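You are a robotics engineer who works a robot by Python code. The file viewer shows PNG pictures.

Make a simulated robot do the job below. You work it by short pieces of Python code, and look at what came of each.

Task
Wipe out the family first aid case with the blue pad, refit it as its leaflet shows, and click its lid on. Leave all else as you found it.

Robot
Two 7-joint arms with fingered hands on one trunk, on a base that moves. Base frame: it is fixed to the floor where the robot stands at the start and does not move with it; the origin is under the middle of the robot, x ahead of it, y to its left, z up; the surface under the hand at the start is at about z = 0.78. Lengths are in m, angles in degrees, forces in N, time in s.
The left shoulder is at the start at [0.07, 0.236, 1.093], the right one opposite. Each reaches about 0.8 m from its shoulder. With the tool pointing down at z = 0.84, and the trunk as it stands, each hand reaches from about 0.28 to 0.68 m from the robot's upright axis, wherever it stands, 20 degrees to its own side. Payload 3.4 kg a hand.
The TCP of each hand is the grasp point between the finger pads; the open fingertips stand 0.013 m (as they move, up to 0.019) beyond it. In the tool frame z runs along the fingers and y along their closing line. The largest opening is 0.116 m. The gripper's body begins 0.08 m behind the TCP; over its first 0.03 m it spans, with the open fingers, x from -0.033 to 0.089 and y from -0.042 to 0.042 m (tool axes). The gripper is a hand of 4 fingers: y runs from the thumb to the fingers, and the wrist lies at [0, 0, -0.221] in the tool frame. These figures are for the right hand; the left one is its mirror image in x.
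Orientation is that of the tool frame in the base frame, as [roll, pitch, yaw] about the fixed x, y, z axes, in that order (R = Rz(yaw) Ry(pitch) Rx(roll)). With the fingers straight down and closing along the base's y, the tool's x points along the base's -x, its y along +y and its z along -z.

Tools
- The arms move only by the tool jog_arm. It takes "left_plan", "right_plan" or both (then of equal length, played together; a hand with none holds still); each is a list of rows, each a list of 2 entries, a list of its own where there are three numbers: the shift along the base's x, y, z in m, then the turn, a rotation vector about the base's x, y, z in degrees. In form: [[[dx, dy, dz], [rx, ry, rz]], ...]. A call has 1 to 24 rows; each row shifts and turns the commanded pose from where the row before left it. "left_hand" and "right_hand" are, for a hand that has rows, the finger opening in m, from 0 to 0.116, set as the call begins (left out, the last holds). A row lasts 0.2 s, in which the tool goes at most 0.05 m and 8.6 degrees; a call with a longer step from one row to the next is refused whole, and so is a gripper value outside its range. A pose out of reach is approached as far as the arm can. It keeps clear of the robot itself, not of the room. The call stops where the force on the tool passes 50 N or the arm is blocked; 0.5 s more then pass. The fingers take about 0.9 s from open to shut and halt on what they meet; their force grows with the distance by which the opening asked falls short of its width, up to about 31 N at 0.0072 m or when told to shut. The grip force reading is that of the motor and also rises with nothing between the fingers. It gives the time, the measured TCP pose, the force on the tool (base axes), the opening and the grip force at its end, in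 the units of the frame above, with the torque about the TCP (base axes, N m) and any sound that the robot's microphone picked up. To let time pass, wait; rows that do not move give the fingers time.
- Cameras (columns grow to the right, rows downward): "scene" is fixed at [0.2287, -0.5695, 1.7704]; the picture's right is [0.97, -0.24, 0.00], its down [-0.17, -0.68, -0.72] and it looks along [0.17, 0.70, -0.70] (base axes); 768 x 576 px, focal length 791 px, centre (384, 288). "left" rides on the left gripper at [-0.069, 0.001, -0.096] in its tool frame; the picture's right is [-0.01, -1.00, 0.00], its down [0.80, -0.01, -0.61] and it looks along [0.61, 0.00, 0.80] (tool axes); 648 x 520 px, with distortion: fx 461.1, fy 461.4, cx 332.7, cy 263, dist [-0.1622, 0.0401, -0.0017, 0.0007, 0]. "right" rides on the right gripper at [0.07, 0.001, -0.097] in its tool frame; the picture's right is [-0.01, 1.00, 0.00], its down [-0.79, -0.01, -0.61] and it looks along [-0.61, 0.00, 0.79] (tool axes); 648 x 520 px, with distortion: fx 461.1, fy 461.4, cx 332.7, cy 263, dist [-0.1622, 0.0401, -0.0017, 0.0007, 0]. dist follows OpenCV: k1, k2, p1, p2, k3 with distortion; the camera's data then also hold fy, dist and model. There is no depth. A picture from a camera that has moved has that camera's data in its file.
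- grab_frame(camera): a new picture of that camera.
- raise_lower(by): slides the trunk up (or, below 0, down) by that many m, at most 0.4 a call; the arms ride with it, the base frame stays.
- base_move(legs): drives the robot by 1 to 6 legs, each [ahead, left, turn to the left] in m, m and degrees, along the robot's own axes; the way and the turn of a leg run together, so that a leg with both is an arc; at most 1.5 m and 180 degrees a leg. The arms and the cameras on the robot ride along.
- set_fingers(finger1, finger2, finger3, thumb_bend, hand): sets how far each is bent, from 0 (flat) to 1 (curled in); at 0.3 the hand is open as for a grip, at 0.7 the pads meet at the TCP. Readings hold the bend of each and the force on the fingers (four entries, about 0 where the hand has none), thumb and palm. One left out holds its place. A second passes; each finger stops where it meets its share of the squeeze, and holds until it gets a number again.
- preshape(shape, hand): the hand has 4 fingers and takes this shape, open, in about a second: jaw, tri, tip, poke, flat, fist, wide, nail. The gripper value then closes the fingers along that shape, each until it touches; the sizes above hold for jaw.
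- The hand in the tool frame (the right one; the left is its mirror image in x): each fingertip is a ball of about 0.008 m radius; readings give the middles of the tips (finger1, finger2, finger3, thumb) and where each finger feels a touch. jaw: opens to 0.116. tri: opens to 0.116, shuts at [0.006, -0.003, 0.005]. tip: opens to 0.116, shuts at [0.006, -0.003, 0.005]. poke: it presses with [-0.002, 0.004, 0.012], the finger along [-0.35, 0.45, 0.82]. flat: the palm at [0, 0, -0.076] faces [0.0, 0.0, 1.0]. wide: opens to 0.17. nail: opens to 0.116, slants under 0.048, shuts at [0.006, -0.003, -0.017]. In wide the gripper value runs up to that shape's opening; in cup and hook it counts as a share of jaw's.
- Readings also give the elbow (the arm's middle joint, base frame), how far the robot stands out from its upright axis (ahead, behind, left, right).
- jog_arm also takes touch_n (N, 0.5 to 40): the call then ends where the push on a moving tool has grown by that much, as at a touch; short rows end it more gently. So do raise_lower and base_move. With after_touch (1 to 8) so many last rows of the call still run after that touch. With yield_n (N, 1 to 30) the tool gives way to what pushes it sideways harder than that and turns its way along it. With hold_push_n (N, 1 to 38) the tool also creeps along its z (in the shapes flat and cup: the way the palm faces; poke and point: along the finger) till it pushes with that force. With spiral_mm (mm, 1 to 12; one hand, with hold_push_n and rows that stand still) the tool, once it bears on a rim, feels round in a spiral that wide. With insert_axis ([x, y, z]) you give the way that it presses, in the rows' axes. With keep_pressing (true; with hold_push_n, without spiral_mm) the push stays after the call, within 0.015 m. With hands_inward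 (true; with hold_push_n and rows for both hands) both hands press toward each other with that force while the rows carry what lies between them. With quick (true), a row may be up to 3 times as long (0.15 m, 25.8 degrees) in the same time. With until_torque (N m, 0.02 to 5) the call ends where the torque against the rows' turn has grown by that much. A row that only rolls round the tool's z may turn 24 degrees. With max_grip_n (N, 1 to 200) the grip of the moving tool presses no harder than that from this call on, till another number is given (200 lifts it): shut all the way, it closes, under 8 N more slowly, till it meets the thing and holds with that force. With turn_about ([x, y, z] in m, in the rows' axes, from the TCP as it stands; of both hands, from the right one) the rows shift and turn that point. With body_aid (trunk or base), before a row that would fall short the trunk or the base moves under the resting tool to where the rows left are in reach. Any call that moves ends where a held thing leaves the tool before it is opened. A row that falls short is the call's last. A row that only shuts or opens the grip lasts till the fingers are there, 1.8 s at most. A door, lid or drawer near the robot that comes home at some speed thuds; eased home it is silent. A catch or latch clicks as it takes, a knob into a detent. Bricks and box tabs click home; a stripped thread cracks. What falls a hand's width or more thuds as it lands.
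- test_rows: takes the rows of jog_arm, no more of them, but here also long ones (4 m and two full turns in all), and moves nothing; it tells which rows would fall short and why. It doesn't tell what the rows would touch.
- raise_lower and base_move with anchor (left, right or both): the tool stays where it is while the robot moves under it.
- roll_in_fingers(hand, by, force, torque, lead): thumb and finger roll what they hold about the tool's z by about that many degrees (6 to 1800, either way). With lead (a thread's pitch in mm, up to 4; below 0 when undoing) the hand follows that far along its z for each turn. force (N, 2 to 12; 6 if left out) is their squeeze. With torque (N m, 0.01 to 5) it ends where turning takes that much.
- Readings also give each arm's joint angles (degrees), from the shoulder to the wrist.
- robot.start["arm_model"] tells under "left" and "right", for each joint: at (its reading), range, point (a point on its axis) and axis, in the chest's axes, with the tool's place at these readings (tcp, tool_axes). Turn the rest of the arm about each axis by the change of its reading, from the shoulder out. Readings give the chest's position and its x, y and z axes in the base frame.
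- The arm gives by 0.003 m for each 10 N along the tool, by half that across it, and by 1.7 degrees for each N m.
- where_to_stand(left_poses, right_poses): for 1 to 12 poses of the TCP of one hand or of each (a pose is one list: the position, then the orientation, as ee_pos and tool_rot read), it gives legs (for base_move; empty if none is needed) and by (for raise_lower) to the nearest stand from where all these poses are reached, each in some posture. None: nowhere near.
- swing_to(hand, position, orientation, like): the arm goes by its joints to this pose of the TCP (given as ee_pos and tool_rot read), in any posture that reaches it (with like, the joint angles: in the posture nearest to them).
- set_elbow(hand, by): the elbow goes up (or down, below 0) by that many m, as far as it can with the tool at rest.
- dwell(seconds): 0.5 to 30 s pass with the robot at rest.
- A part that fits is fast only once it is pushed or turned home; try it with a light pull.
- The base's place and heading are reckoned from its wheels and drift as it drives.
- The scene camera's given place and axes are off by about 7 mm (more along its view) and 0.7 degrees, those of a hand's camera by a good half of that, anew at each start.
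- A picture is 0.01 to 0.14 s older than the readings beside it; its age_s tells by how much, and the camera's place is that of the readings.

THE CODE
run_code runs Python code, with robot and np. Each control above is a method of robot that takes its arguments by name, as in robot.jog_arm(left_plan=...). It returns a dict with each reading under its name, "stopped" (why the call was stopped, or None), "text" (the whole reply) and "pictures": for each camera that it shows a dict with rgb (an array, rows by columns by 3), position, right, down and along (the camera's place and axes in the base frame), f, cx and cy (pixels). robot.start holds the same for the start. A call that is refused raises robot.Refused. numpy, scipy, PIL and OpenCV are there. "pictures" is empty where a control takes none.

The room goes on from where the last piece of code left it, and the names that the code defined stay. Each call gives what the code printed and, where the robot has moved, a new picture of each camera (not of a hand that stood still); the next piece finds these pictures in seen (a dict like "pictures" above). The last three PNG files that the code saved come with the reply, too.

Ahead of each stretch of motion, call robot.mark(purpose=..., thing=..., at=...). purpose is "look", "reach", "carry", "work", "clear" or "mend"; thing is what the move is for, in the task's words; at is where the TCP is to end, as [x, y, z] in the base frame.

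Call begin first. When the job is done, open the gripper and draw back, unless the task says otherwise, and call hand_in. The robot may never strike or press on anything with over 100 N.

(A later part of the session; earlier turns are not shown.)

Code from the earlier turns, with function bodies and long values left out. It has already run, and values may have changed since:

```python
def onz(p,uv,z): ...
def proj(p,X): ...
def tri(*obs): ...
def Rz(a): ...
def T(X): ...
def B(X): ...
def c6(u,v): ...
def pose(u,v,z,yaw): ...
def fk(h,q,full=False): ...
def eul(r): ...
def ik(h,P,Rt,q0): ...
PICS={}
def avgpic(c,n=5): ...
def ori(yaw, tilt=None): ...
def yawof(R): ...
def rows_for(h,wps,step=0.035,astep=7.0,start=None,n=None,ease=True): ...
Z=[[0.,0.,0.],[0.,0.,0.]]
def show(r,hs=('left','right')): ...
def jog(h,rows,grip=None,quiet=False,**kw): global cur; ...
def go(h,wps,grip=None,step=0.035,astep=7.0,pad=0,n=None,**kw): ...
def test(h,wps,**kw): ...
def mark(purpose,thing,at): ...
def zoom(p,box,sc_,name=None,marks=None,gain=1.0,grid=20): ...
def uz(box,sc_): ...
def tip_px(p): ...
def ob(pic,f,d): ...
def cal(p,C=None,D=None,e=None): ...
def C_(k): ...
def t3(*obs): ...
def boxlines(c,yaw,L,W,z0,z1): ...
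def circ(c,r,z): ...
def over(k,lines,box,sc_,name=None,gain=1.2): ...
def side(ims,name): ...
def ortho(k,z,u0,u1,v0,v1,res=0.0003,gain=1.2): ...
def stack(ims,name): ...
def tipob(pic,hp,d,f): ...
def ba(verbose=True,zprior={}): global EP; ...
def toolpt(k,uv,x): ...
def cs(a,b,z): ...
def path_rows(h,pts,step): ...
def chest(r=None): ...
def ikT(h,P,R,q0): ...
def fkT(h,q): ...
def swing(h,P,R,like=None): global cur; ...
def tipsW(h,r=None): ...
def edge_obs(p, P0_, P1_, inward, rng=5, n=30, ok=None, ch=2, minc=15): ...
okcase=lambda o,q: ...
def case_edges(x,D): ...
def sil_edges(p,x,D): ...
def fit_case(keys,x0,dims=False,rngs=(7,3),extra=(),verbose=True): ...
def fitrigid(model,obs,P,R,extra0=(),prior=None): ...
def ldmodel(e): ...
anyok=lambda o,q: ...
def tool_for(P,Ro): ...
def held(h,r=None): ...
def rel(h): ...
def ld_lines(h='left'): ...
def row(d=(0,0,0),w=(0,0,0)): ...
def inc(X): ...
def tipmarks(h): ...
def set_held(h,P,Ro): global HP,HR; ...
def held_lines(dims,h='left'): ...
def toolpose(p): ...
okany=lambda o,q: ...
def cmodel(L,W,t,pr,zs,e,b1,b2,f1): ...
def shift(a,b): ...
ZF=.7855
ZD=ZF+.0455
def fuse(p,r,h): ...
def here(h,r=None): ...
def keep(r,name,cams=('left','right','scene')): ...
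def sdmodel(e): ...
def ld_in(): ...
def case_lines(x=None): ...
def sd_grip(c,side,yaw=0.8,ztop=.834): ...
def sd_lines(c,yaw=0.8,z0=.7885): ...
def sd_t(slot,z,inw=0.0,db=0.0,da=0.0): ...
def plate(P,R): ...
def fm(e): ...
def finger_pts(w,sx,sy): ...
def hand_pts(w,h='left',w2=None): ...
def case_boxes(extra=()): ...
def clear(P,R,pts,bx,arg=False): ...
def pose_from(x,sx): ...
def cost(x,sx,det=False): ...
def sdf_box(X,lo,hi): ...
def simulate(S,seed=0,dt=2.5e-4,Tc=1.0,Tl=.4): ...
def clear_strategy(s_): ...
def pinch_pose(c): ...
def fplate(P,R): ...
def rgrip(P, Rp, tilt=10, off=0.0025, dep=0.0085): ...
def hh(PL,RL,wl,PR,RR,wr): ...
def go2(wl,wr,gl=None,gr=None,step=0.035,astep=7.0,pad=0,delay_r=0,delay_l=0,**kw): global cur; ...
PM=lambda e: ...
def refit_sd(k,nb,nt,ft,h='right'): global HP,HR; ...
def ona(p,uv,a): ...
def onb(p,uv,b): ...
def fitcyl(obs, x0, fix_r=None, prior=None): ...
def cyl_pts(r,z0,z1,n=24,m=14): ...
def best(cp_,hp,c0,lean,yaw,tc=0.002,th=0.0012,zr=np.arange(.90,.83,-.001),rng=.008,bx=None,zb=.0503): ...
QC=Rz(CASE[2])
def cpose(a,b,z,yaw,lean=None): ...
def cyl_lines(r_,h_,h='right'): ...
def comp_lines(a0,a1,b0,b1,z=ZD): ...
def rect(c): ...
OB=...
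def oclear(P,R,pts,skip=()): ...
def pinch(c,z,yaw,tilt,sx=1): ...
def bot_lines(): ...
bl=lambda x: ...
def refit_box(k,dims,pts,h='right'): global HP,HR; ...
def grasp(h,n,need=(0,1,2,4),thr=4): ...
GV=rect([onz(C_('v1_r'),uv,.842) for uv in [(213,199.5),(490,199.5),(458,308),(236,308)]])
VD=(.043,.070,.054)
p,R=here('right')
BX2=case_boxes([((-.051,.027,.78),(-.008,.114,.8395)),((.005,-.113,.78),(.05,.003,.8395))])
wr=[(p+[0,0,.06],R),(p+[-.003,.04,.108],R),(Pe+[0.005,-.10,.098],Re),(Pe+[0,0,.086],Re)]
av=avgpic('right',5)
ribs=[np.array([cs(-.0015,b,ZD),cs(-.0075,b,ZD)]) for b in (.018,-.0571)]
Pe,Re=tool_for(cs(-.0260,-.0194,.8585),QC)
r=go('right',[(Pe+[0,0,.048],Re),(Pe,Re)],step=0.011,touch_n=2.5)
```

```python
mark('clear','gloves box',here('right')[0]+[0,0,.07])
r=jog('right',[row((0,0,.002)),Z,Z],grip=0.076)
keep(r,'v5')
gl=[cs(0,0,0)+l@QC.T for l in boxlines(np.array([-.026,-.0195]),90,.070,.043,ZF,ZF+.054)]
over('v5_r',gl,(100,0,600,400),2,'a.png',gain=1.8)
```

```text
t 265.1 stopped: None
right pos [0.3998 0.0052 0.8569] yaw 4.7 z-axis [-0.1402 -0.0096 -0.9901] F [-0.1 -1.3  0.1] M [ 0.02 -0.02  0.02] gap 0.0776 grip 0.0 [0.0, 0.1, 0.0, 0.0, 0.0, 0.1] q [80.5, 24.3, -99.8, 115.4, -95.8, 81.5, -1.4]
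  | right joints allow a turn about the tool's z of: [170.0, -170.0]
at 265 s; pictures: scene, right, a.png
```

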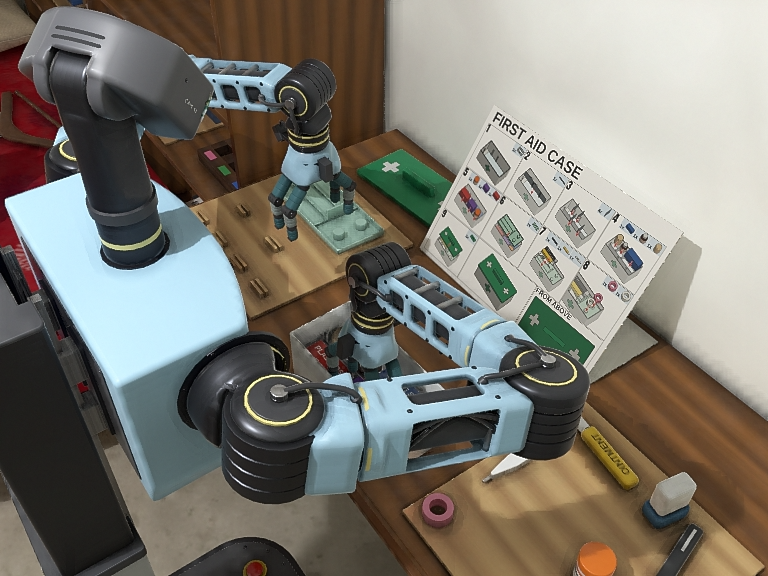

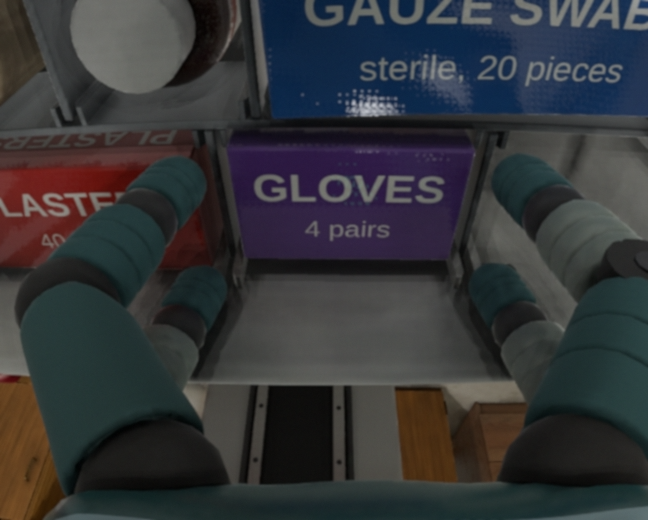

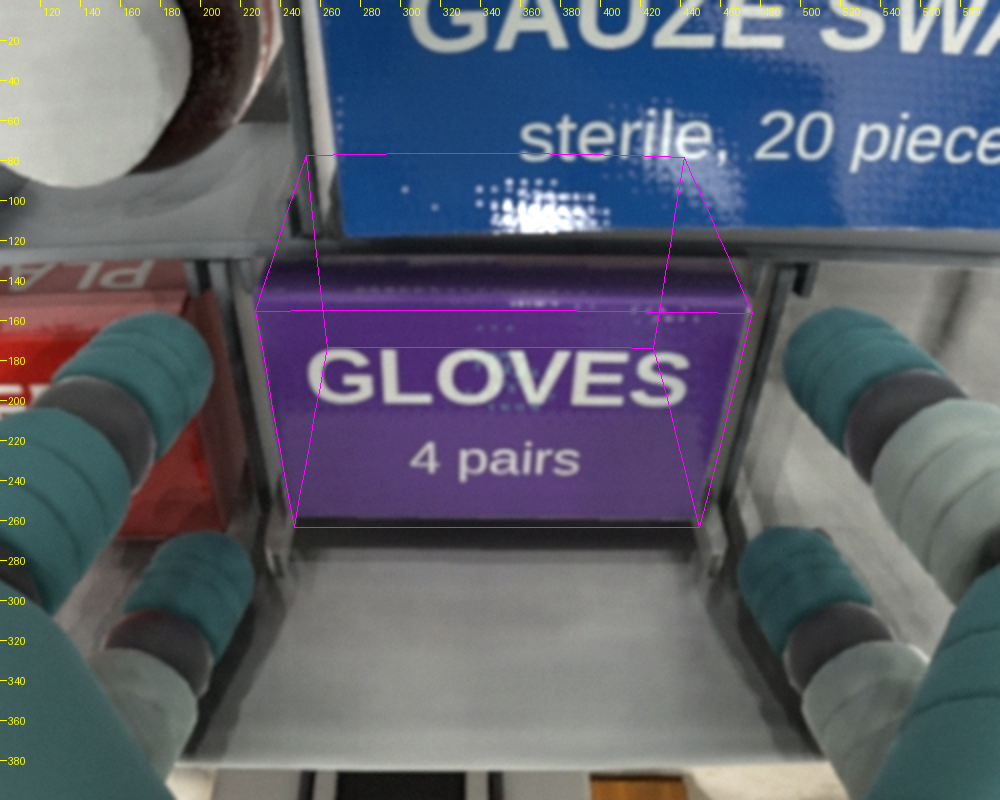

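```python
p,R=here('right')
JAR=np.array([.5046,-.378,.0232,.842])
G=np.array([JAR[0],JAR[1],0.8395])
mark('reach','orange jar',G)
wr=[(p+[0.003,0,.045],R),(p+[0.015,-.05,.07],R),(np.array([.49,-.30,.92]),ori(360)),(G+[0,0.003,.04],ori(360)),(G,ori(360))]
r=go('right',wr,grip=None,step=0.04,astep=8)
keep(r,'j1')
over('j1_r',[circ(JAR,JAR[2],JAR[3]),circ(JAR,JAR[2],.788)]+tipmarks('right'),(150,40,550,380),2.5,'a.png',gain=1.5)
BX3=case_boxes([((-.048,-.055,.78),(-.004,.016,.8395)),((.005,-.113,.78),(.05,.003,.8395))])
hp=hand_pts(.0262,'right'); hp=hp[hp[:,2]>-.04]; cp_=cyl_pts(.0228,.025,.0515,16,8)
for lean in [(-8,4,0),(-10,5,0)]:
    print(lean,best(cp_,hp,(-.0285,-.0915),lean,360,zr=np.arange(.888,.84,-.002),rng=.004,bx=BX3,zb=.0515))
```

```text
t 269.0 stopped: None
right pos [ 0.5041 -0.3782  0.839 ] yaw 0.1 z-axis [ 0.0004  0.0027 -1.    ] F [-0.3  0.1 -0.3] M [-0.02 -0.    0.02] gap 0.0775 grip 0.0 [0.1, 0.0, 0.1, 0.0, 0.1, 0.0] q [79.5, 83.1, -98.3, 106.7, -96.8, 72.3, -63.7]
  | right joints allow a turn about the tool's z of: [230.0, -100.0]
(-8, 4, 0) (np.float64(9.535673616433045e-05), array([-0.0259, -0.0813,  0.88  ]), array([-0.0295, -0.0885,  0.8291]))
(-10, 5, 0) (np.float64(0.0004330700927622933), array([-0.025 , -0.0806,  0.876 ]), array([-0.0295, -0.0895,  0.8255]))
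at 269 s; pictures: scene, right, a.png
```

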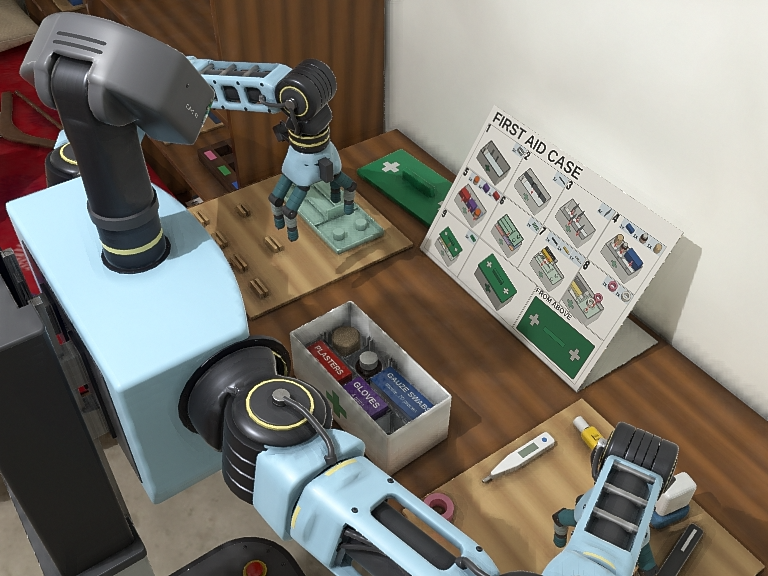

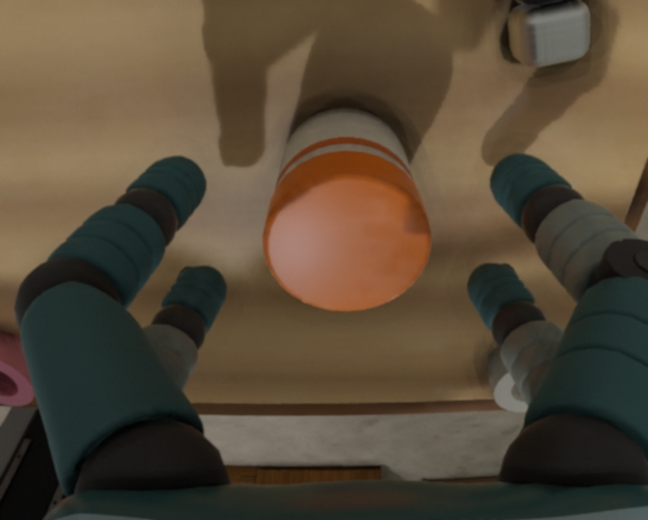

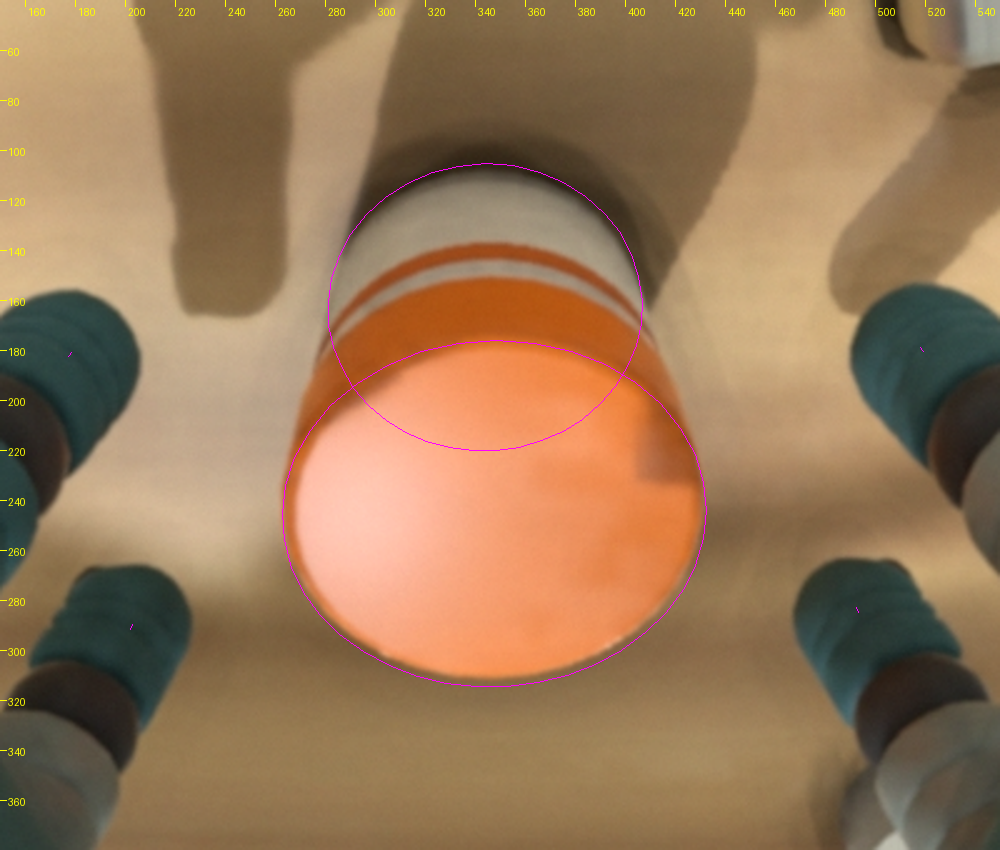

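```python
r=grasp('right',14)
p,R=here('right')
HP=np.array([0,0,-.0025]); HR=np.diag([1.,-1,-1])
Pe,Re=cpose(-.0248,-.0808,.877,360,(-10,5,0))
mark('carry','orange jar',Pe)
wr=[(p+[0,0,.06],R),(p+[-.02,.05,.11],R),(Pe+[0.02,-.08,.078],Re),(Pe+[0,0,.066],Re)]
test('right',wr,step=0.04)
r=go('right',wr,step=0.04)
keep(r,'j2'); print(inc(here('right')[0]),r['right_touch'])
over('j2_r',cyl_lines(.0228,.054)+case_lines()+comp_lines(-.0553,-.0015,-.12,-.0633),(100,0,600,380),2,'a.png',gain=1.6)
over('j2_l',cyl_lines(.0228,.054)+case_lines(),(150,300,350,490),4,'c.png',gain=1.3)
```

```text
t 272.6 stopped: None
right pos [ 0.5043 -0.3784  0.8404] yaw 0.1 z-axis [ 0.0003  0.003  -1.    ] F [-0.3 -0.4 -0.5] M [ 0.05 -0.05  0.  ] gap 0.0274 grip 14.3 [13.6, 12.8, 12.5, 0.0, 14.0, 0.0] q [79.5, 83.3, -98.2, 107.1, -96.8, 72.4, -63.6]
  | right joints allow a turn about the tool's z of: [230.0, -100.0]
[[0.0167, 0.0177, 0.0055], [-0.0145, 0.0165, 0.0054], [-0.0152, -0.0162, 0.0051], [0.0162, -0.0166, 0.0044]] [[0.0191, 0.0235, 0.0053], [-0.0191, 0.0197, 0.004], [-0.019, -0.0191, 0.0038], [0.0195, -0.0209, 0.0032]]
11 every row is in reach
right fingertips at the last pose, as now bent (base frame): [[0.423, 0.077, 0.94], [0.388, 0.064, 0.943], [0.371, 0.099, 0.936], [0.405, 0.116, 0.933]]
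t 275.4 stopped: None
right pos [ 0.4032 -0.0574  0.9426] yaw 3.4 z-axis [-0.072  -0.1787 -0.9813] F [ 0.4  0.2 -1. ] M [ 0.02  0.02 -0.01] gap 0.0275 grip 14.1 [14.1, 13.2, 13.8, 0.0, 15.4, 0.0] q [91.0, 30.6, -93.6, 124.6, -86.1, 96.7, 2.0]
  | right joints allow a turn about the tool's z of: [170.0, -170.0]
[-0.0246 -0.0809  0.9426] [[0.017, 0.0184, 0.0049], [-0.0148, 0.0159, 0.005], [-0.015, -0.0163, 0.0042], [0.0161, -0.0165, 0.0038]]
at 275 s; pictures: scene, right, a.png, c.png
```

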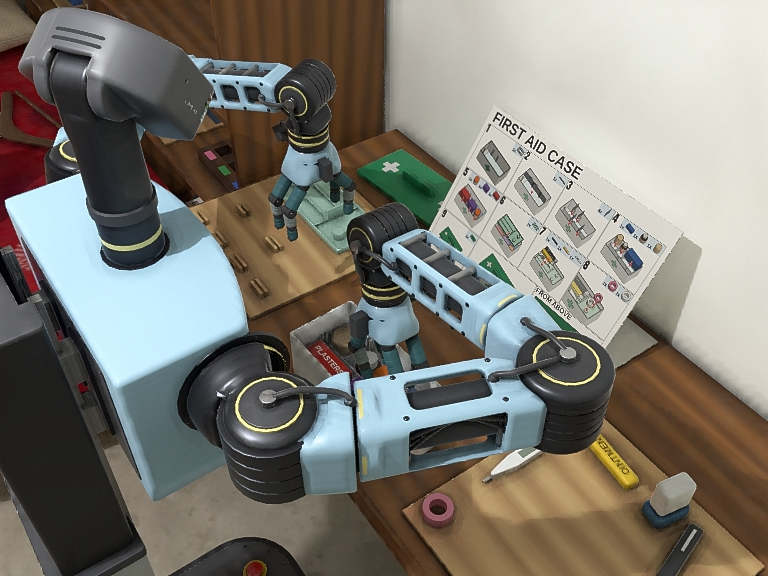

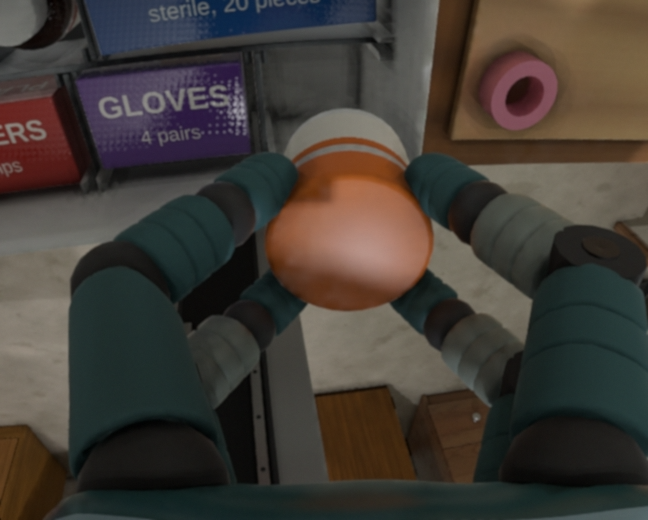

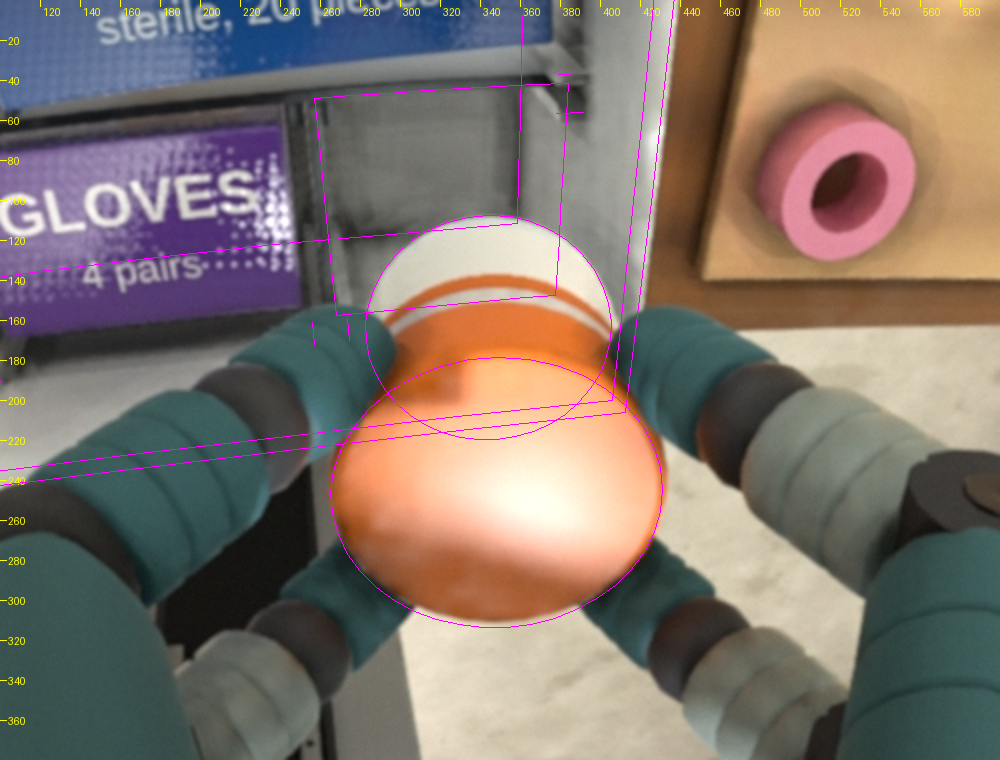

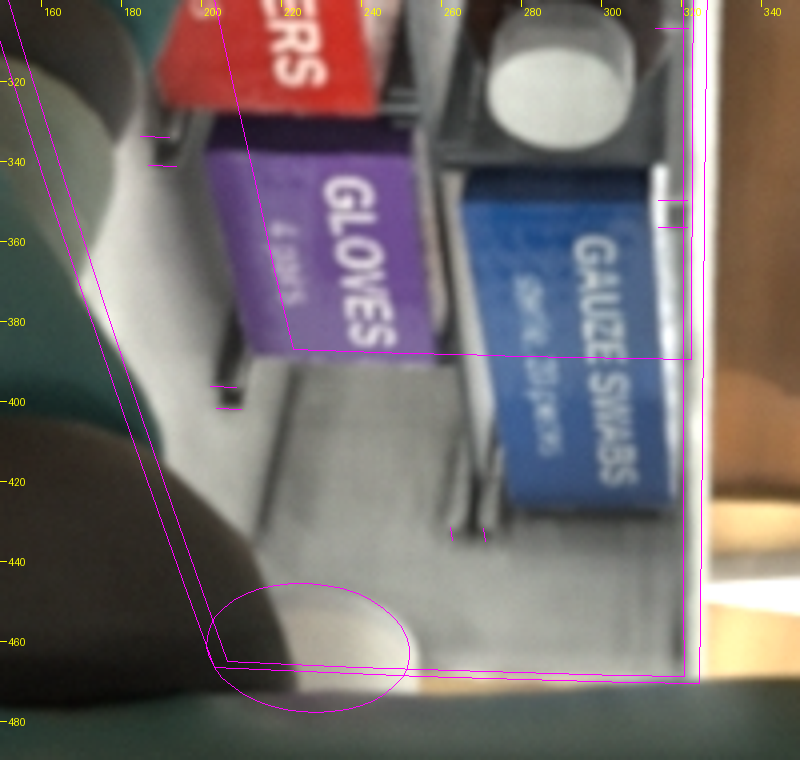

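```python
Pe,Re=cpose(-.0253,-.0810,.8775,360,(-10,5,0))
r=go('right',[(Pe,Re)],step=0.012,touch_n=2.5)
keep(r,'j3'); pj=inc(here('right')[0]); print(pj)
over('j3_r',cyl_lines(.0228,.054)+case_lines()+comp_lines(-.0553,-.0015,-.12,-.0633),(100,0,600,380),2,'a.png',gain=1.6)
if not r['stopped'] and np.abs(pj-[-.0253,-.081,.8775]).max()<.002:
    mark('clear','orange jar',here('right')[0]+[0.005,.01,.06])
    r=jog('right',[Z]*3,grip=0.037)
    keep(r,'j4')
```

```text
t 279.6 stopped: None
right pos [ 0.4034 -0.0581  0.8775] yaw 3.4 z-axis [-0.0744 -0.1771 -0.9814] F [ 0.  -0.4 -1. ] M [ 0.04 -0.05  0.  ] gap 0.0272 grip 14.0 [14.8, 14.6, 15.7, 0.1, 18.7, 0.0] q [84.6, 30.0, -100.6, 122.6, -96.1, 91.1, 1.4]
  | right joints allow a turn about the tool's z of: [170.0, -170.0]
[-0.0245 -0.0816  0.8775]
t 280.9 stopped: None
right pos [ 0.4034 -0.0579  0.8777] yaw 3.4 z-axis [-0.0743 -0.1772 -0.9814] F [-0.  -0.3 -0.7] M [-0.03  0.02 -0.01] gap 0.0373 grip 0.1 [0.0, 0.0, 0.0, 0.0, 0.0, 0.0] q [84.6, 30.0, -100.6, 122.6, -96.1, 91.1, 1.4]
  | right joints allow a turn about the tool's z of: [170.0, -170.0]
at 281 s; pictures: scene, right, a.png
```

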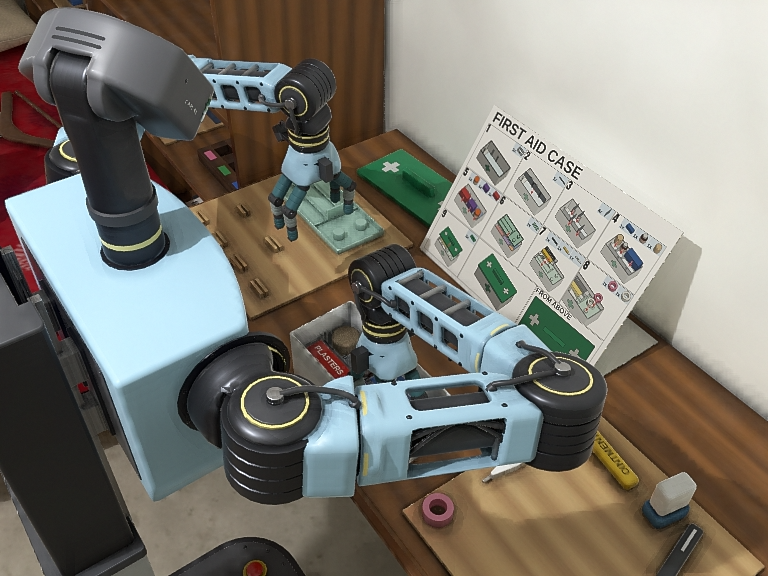

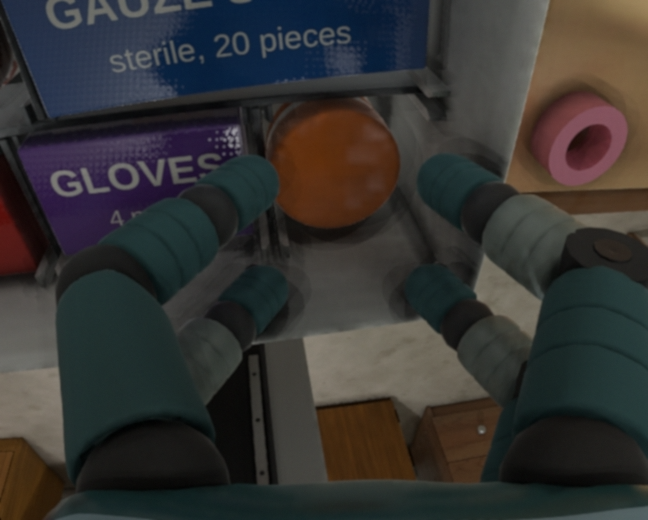

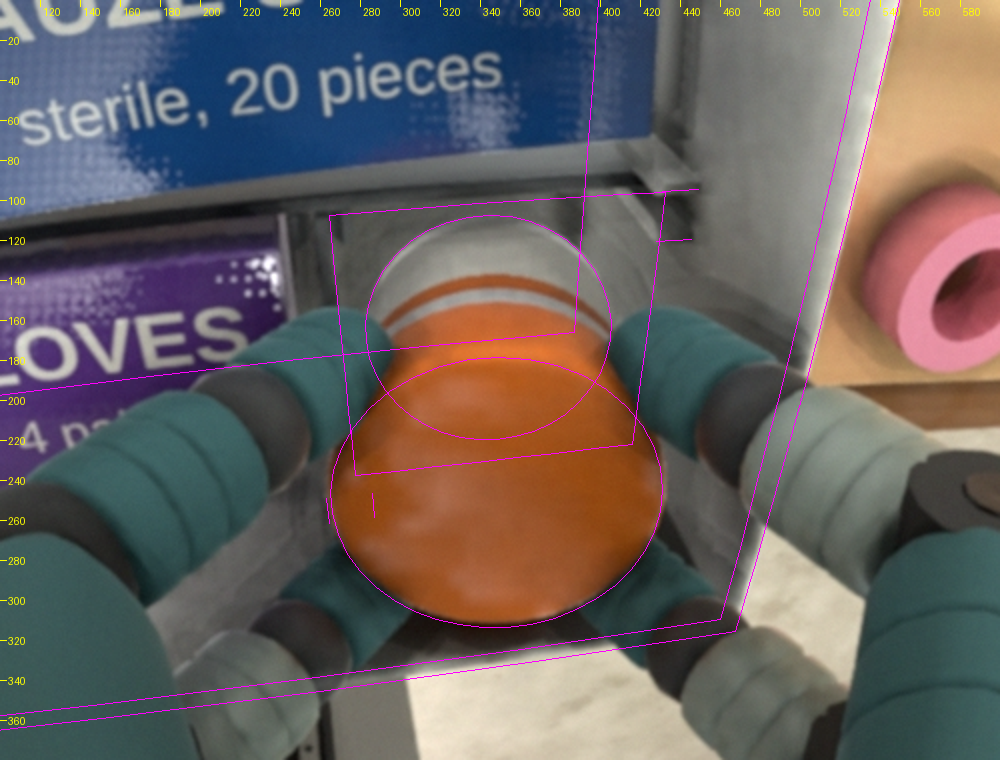

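```python
x=fitcyl([('j4_r',None,[(400,163),(335,228),(290,214),(378,208),(385,124),(330,104),(283,125)])],[.40,-.06,.023,.84],prior=(.8395,.0001)); print(inc(np.r_[x[:2],x[3]]))
im=np.mean([PICS[k]['rgb'].astype(float) for k in ('h1_s','h2_s','h3_s')],0).astype(np.uint8)
PICS['h2_s']['rgb']=im
zoom(im,(265,160,400,265),10,'a.png',gain=1.1)
for k,p in PICS.items():
    if k.endswith('_l'):
        uv=proj(C_(k),[.616,.444,.80])
        if 0<uv[0]<648 and 0<uv[1]<480: print(k,uv.round(),np.linalg.norm(C_(k)['position']-[.616,.444,.8]).round(3))
```

```text
[ 0.4055 -0.0605  0.0238  0.8395] [-0.4  0.9 -1.2  0.4 -0.5  0.3  0.6  0. ]
[-0.0225 -0.0842  0.8395]
l1_l [581. 129.] 0.298
at 281 s; pictures: a.png
```

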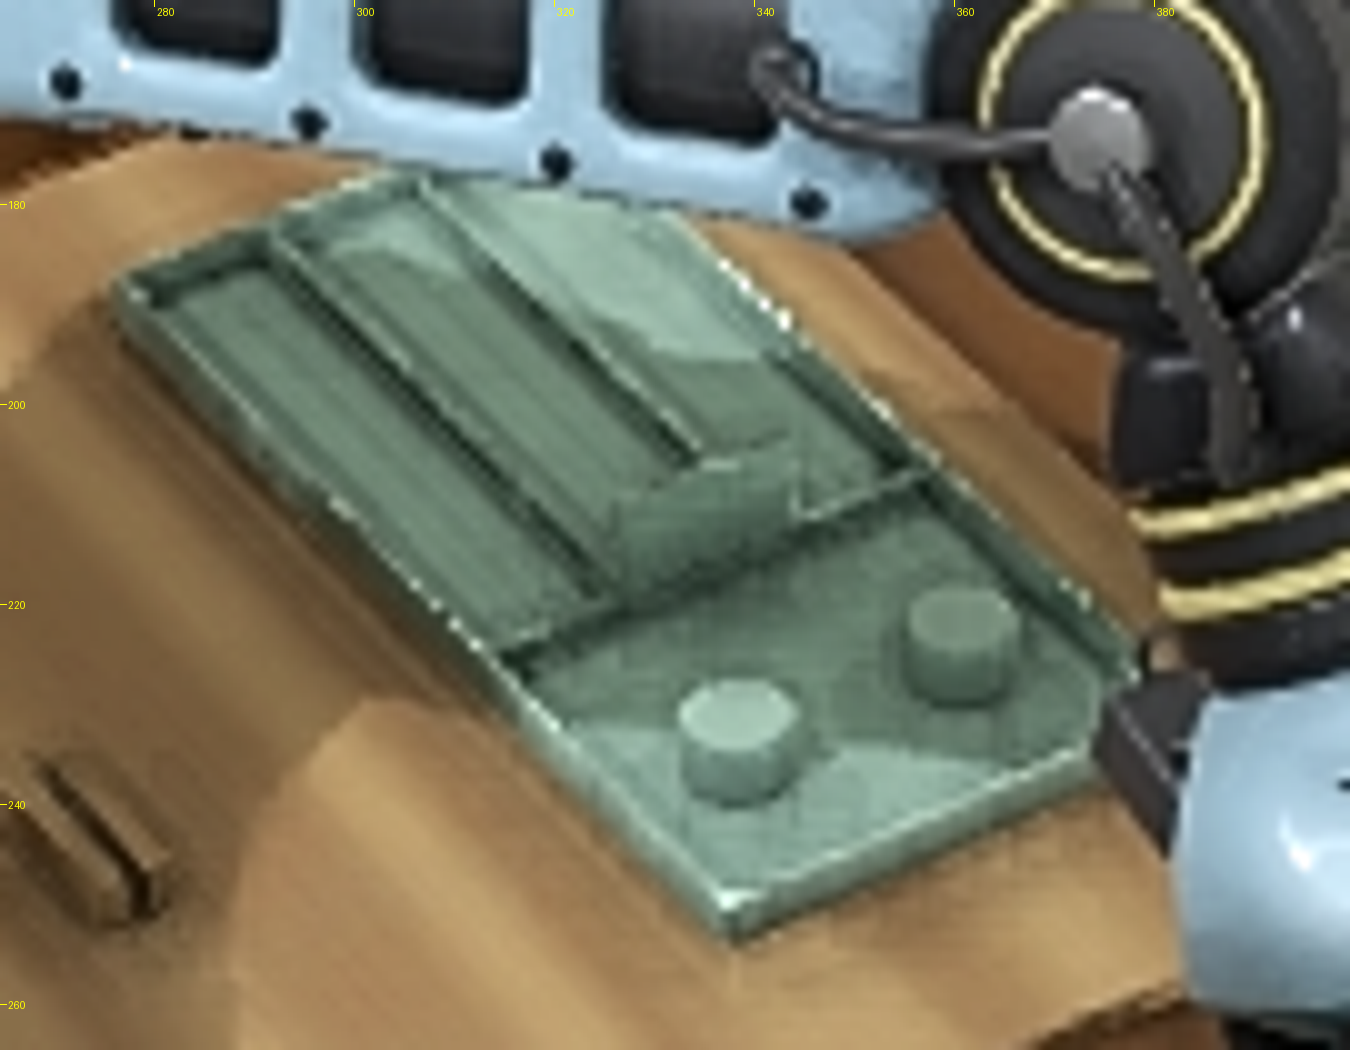

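```python
PICS['j4_r']['rgb']=avgpic('right',5); PICS['j4_l']['rgb']=avgpic('left',5)
jl=[circ(cs(-.0255,-.0875,0),.0228,z) for z in (ZF,.8395)]
side([zoom(PICS['j4_r'],(230,70,460,280),4,gain=2.2),over('j4_r',jl+comp_lines(-.0553,-.0015,-.12,-.0633),(230,70,460,280),4,gain=2.2)],'a.png')
side([zoom(PICS['j4_l'],(180,350,300,470),7,gain=1.5),over('j4_l',jl+comp_lines(-.0553,-.0015,-.12,-.0633),(180,350,300,470),7,gain=1.5)],'b.png')
```

```text
at 281 s; pictures: a.png, b.png
```

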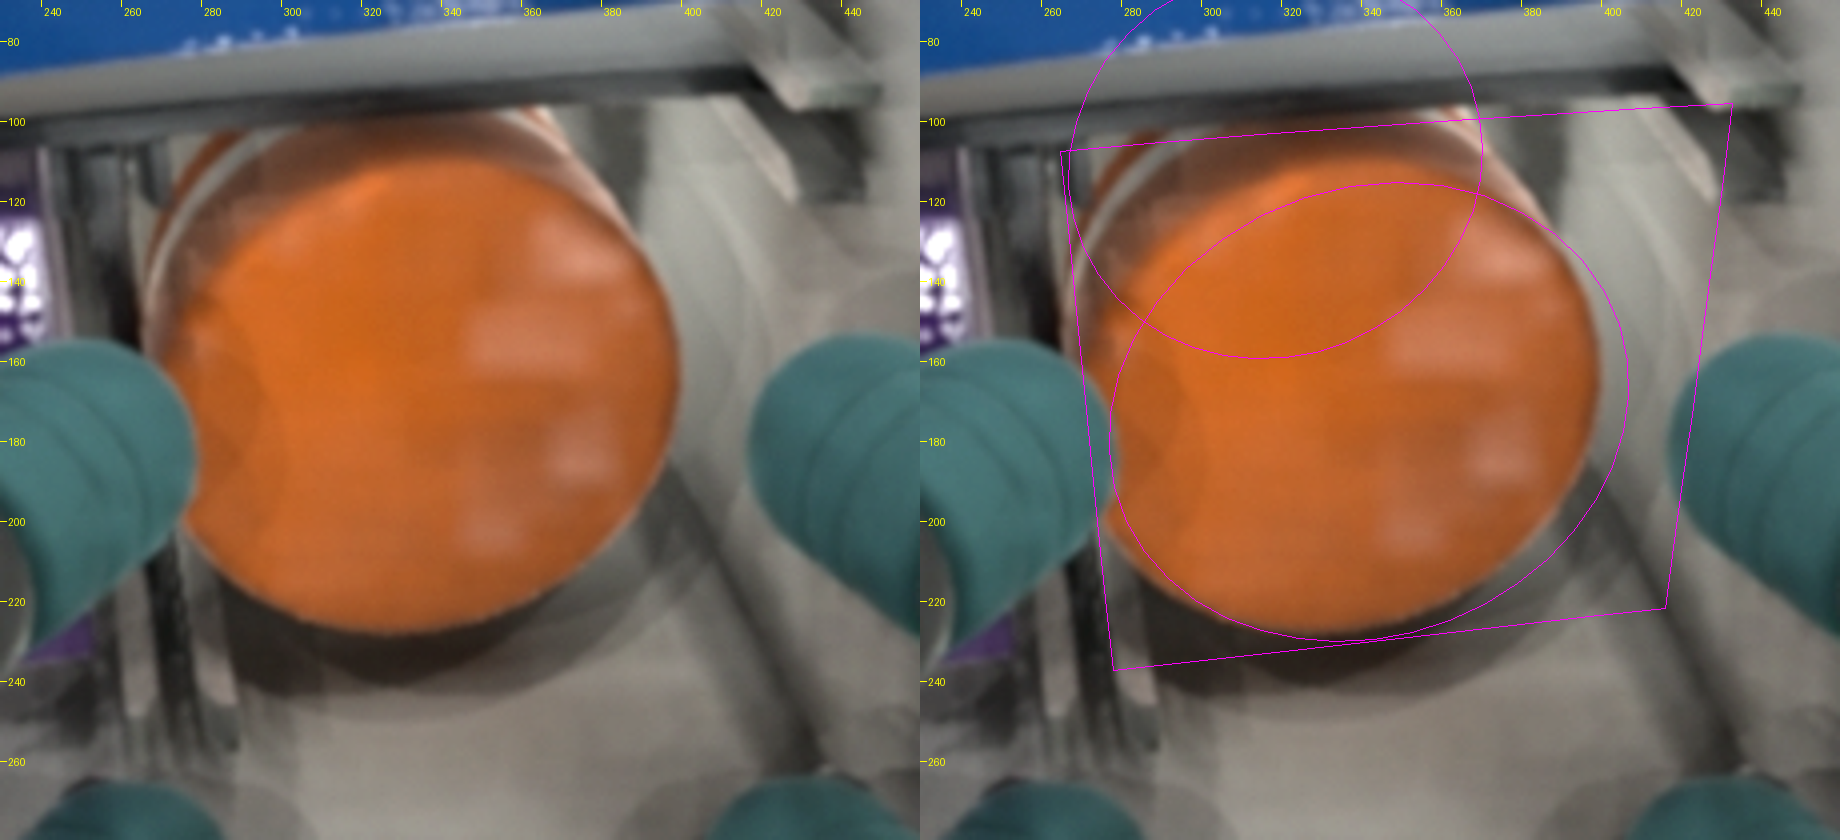

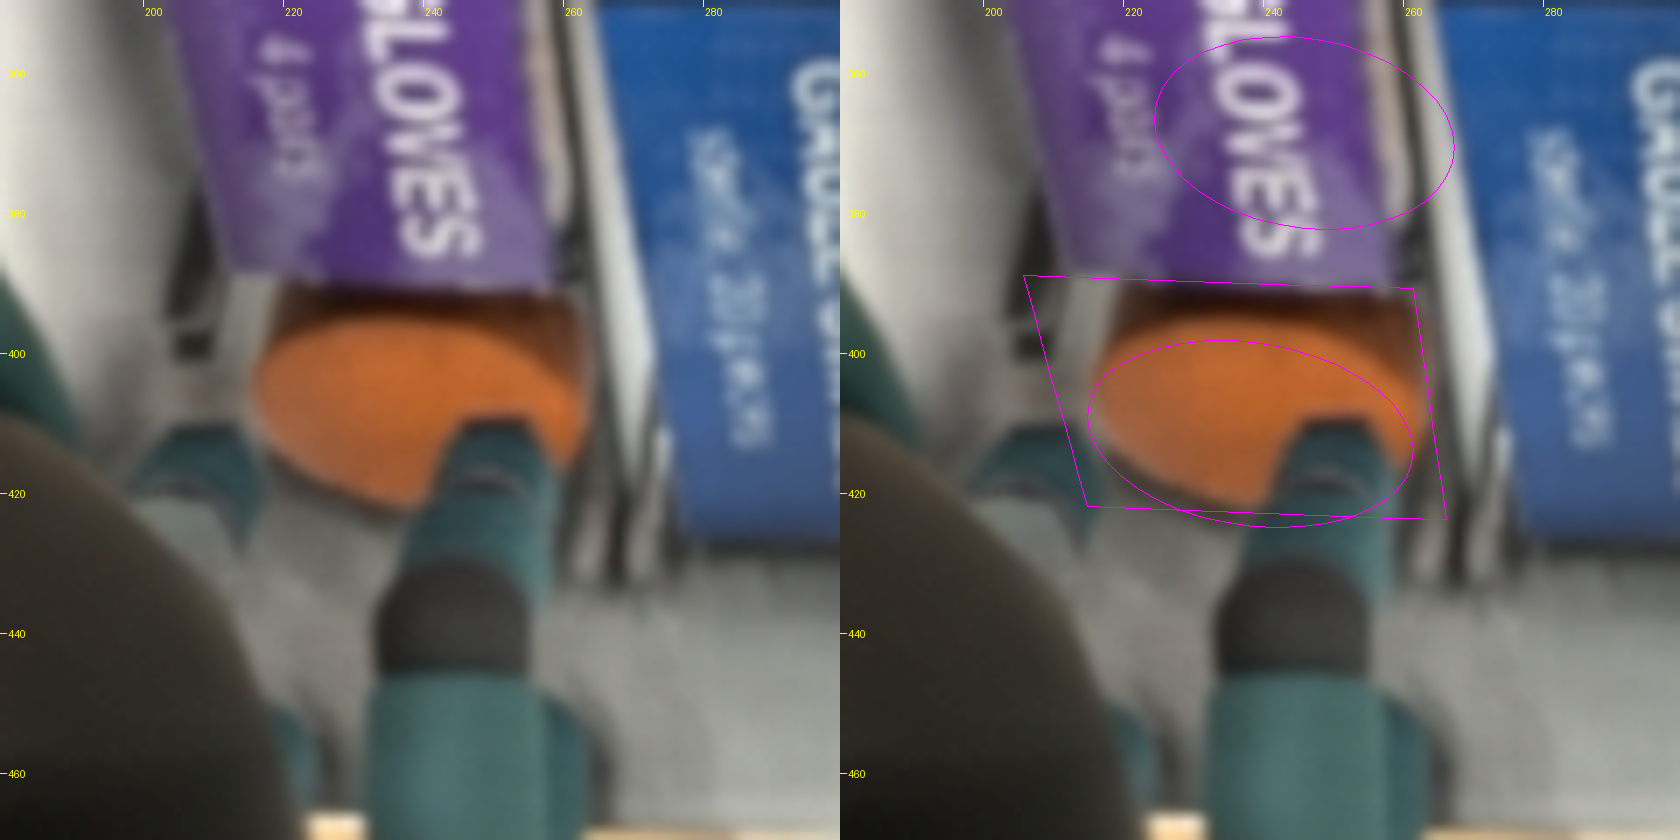

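```python
f4=uz((265,160,400,265),10); ps=C_('h2_s')
for n,q,z in [('FRb',(735,940),.788),('FRt',(730,900),.798),('FLt',(112,290),.798),('BRt',(1145,670),.798),('xF',(495,655),.798),('xB',(935,468),.798),('tabF0',(620,600),.798),('tabB0',(800,520),.798),('tabF',(615,500),.82),('tabB',(795,440),.82),('pegF',(740,715),.806),('pegB',(960,622),.806)]:
    print(n,onz(ps,f4(*q),z).round(4))
zoom(PICS['l1_l'],(400,0,648,330),4,'a.png',gain=1.3)
print(PICS['l1_l']['ee'],C_('l1_l')['position'])
```

```text
FRb [0.5666 0.348  0.788 ]
FRt [0.566  0.3484 0.798 ]
FLt [0.5595 0.5788 0.798 ]
BRt [0.6686 0.362  0.798 ]
xF [0.5657 0.4348 0.798 ]
xB [0.6686 0.4374 0.798 ]
tabF0 [0.5946 0.436  0.798 ]
tabB0 [0.6373 0.438  0.798 ]
tabF [0.5963 0.4391 0.82  ]
tabB [0.6355 0.436  0.82  ]
pegF [0.591 0.385 0.806]
pegB [0.6413 0.3856 0.806 ]
[0.2814 0.6002 0.9389] [0.4741 0.5344 1.0458]
at 281 s; pictures: a.png
```

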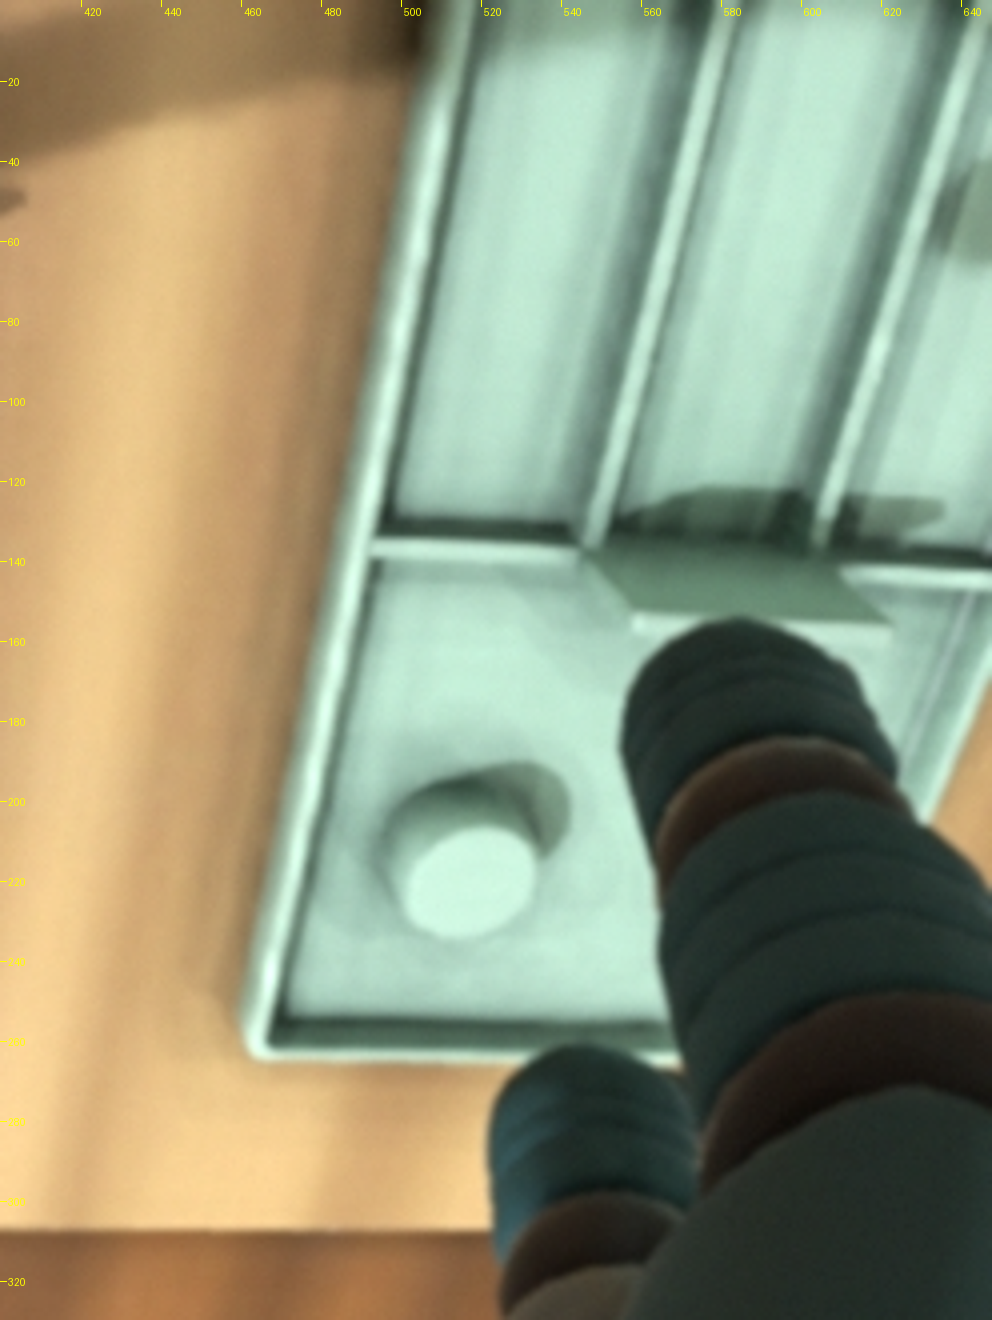

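```python
for k in ('gauze','plast','gloves','jar'): OB.pop(k)
p,R=here('right')
TG=np.array([.616,.437,.816])
mark('reach','tray',TG)
wl=[(np.array([.56,.36,.95]),ori(225)),(TG+[0,0,.075],ori(181.6))]
wr=[(p+[0.003,0.006,.035],R),(p+[0.03,-.04,.07],ori(345)),(np.array([.52,-.27,.94]),ori(275)),(np.array([.595,-.43,.90]),ori(196))]
test('left',wl); test('right',wr,step=.04,astep=8.3)
r=go2(wl,wr,gl=0.03,step=0.04,astep=8.3)
keep(r,'t1')
```

```text
14 every row is in reach
left fingertips at the last pose, as now bent (base frame): [[0.414, 0.683, 0.886], [0.379, 0.669, 0.887], [0.42, 0.571, 0.886], [0.455, 0.585, 0.887]]
24 every row is in reach
right fingertips at the last pose, as now bent (base frame): [[0.677, -0.18, 0.894], [0.707, -0.157, 0.895], [0.739, -0.198, 0.894], [0.708, -0.221, 0.895]]
t 287.0 stopped: None
left pos [0.615  0.4357 0.8915] yaw 181.6 z-axis [-0.0017  0.0014 -1.    ] F [-1.1  0.7 -0.7] M [-0.02 -0.02 -0.01] gap 0.0291 grip 0.0 [0.0, 0.0, 0.0, 0.0, 0.0, 0.0] q [72.5, 57.4, -74.4, 73.1, -99.2, 87.9, -75.3]
right pos [ 0.5935 -0.4294  0.8995] yaw 196.0 z-axis [-0.0016  0.0048 -1.    ] F [-0.7  0.5 -0.8] M [ 0.01 -0.01  0.  ] gap 0.0378 grip 0.1 [0.0, 0.0, 0.1, 0.1, 0.0, 0.0] q [83.9, 70.3, -91.3, 79.4, -90.5, 82.6, 84.7]
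  | left joints allow a turn about the tool's z of: [90.0, -250.0]
  | right joints allow a turn about the tool's z of: [80.0, -250.0]
at 287 s; pictures: scene, right, left
```

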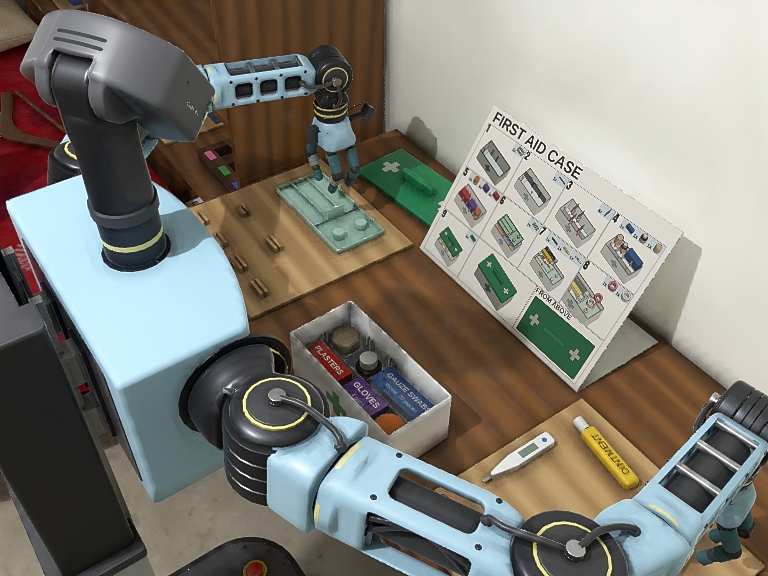

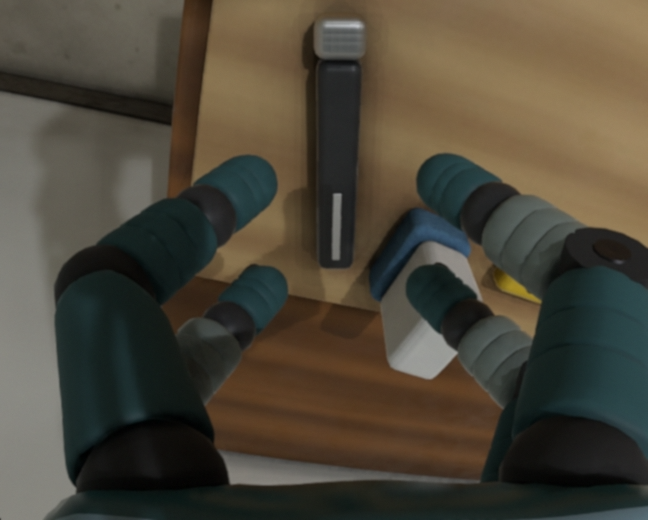

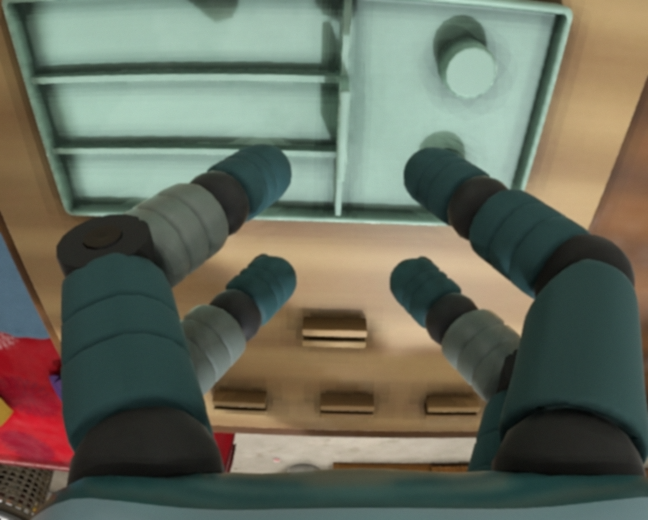

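```python
PICS['t1_l']['rgb']=avgpic('left',5); PICS['t1_s']['rgb']=avgpic('scene',8); PICS['t1_r']['rgb']=avgpic('right',5)
zoom(PICS['t1_l'],(0,0,330,240),5,'a.png',gain=1.1)
zoom(PICS['t1_l'],(300,0,600,240),5,'b.png',gain=1.1)
zoom(PICS['t1_s'],(265,160,400,265),10,'c.png',gain=1.1)
```

```text
at 287 s; pictures: a.png, b.png, c.png
```

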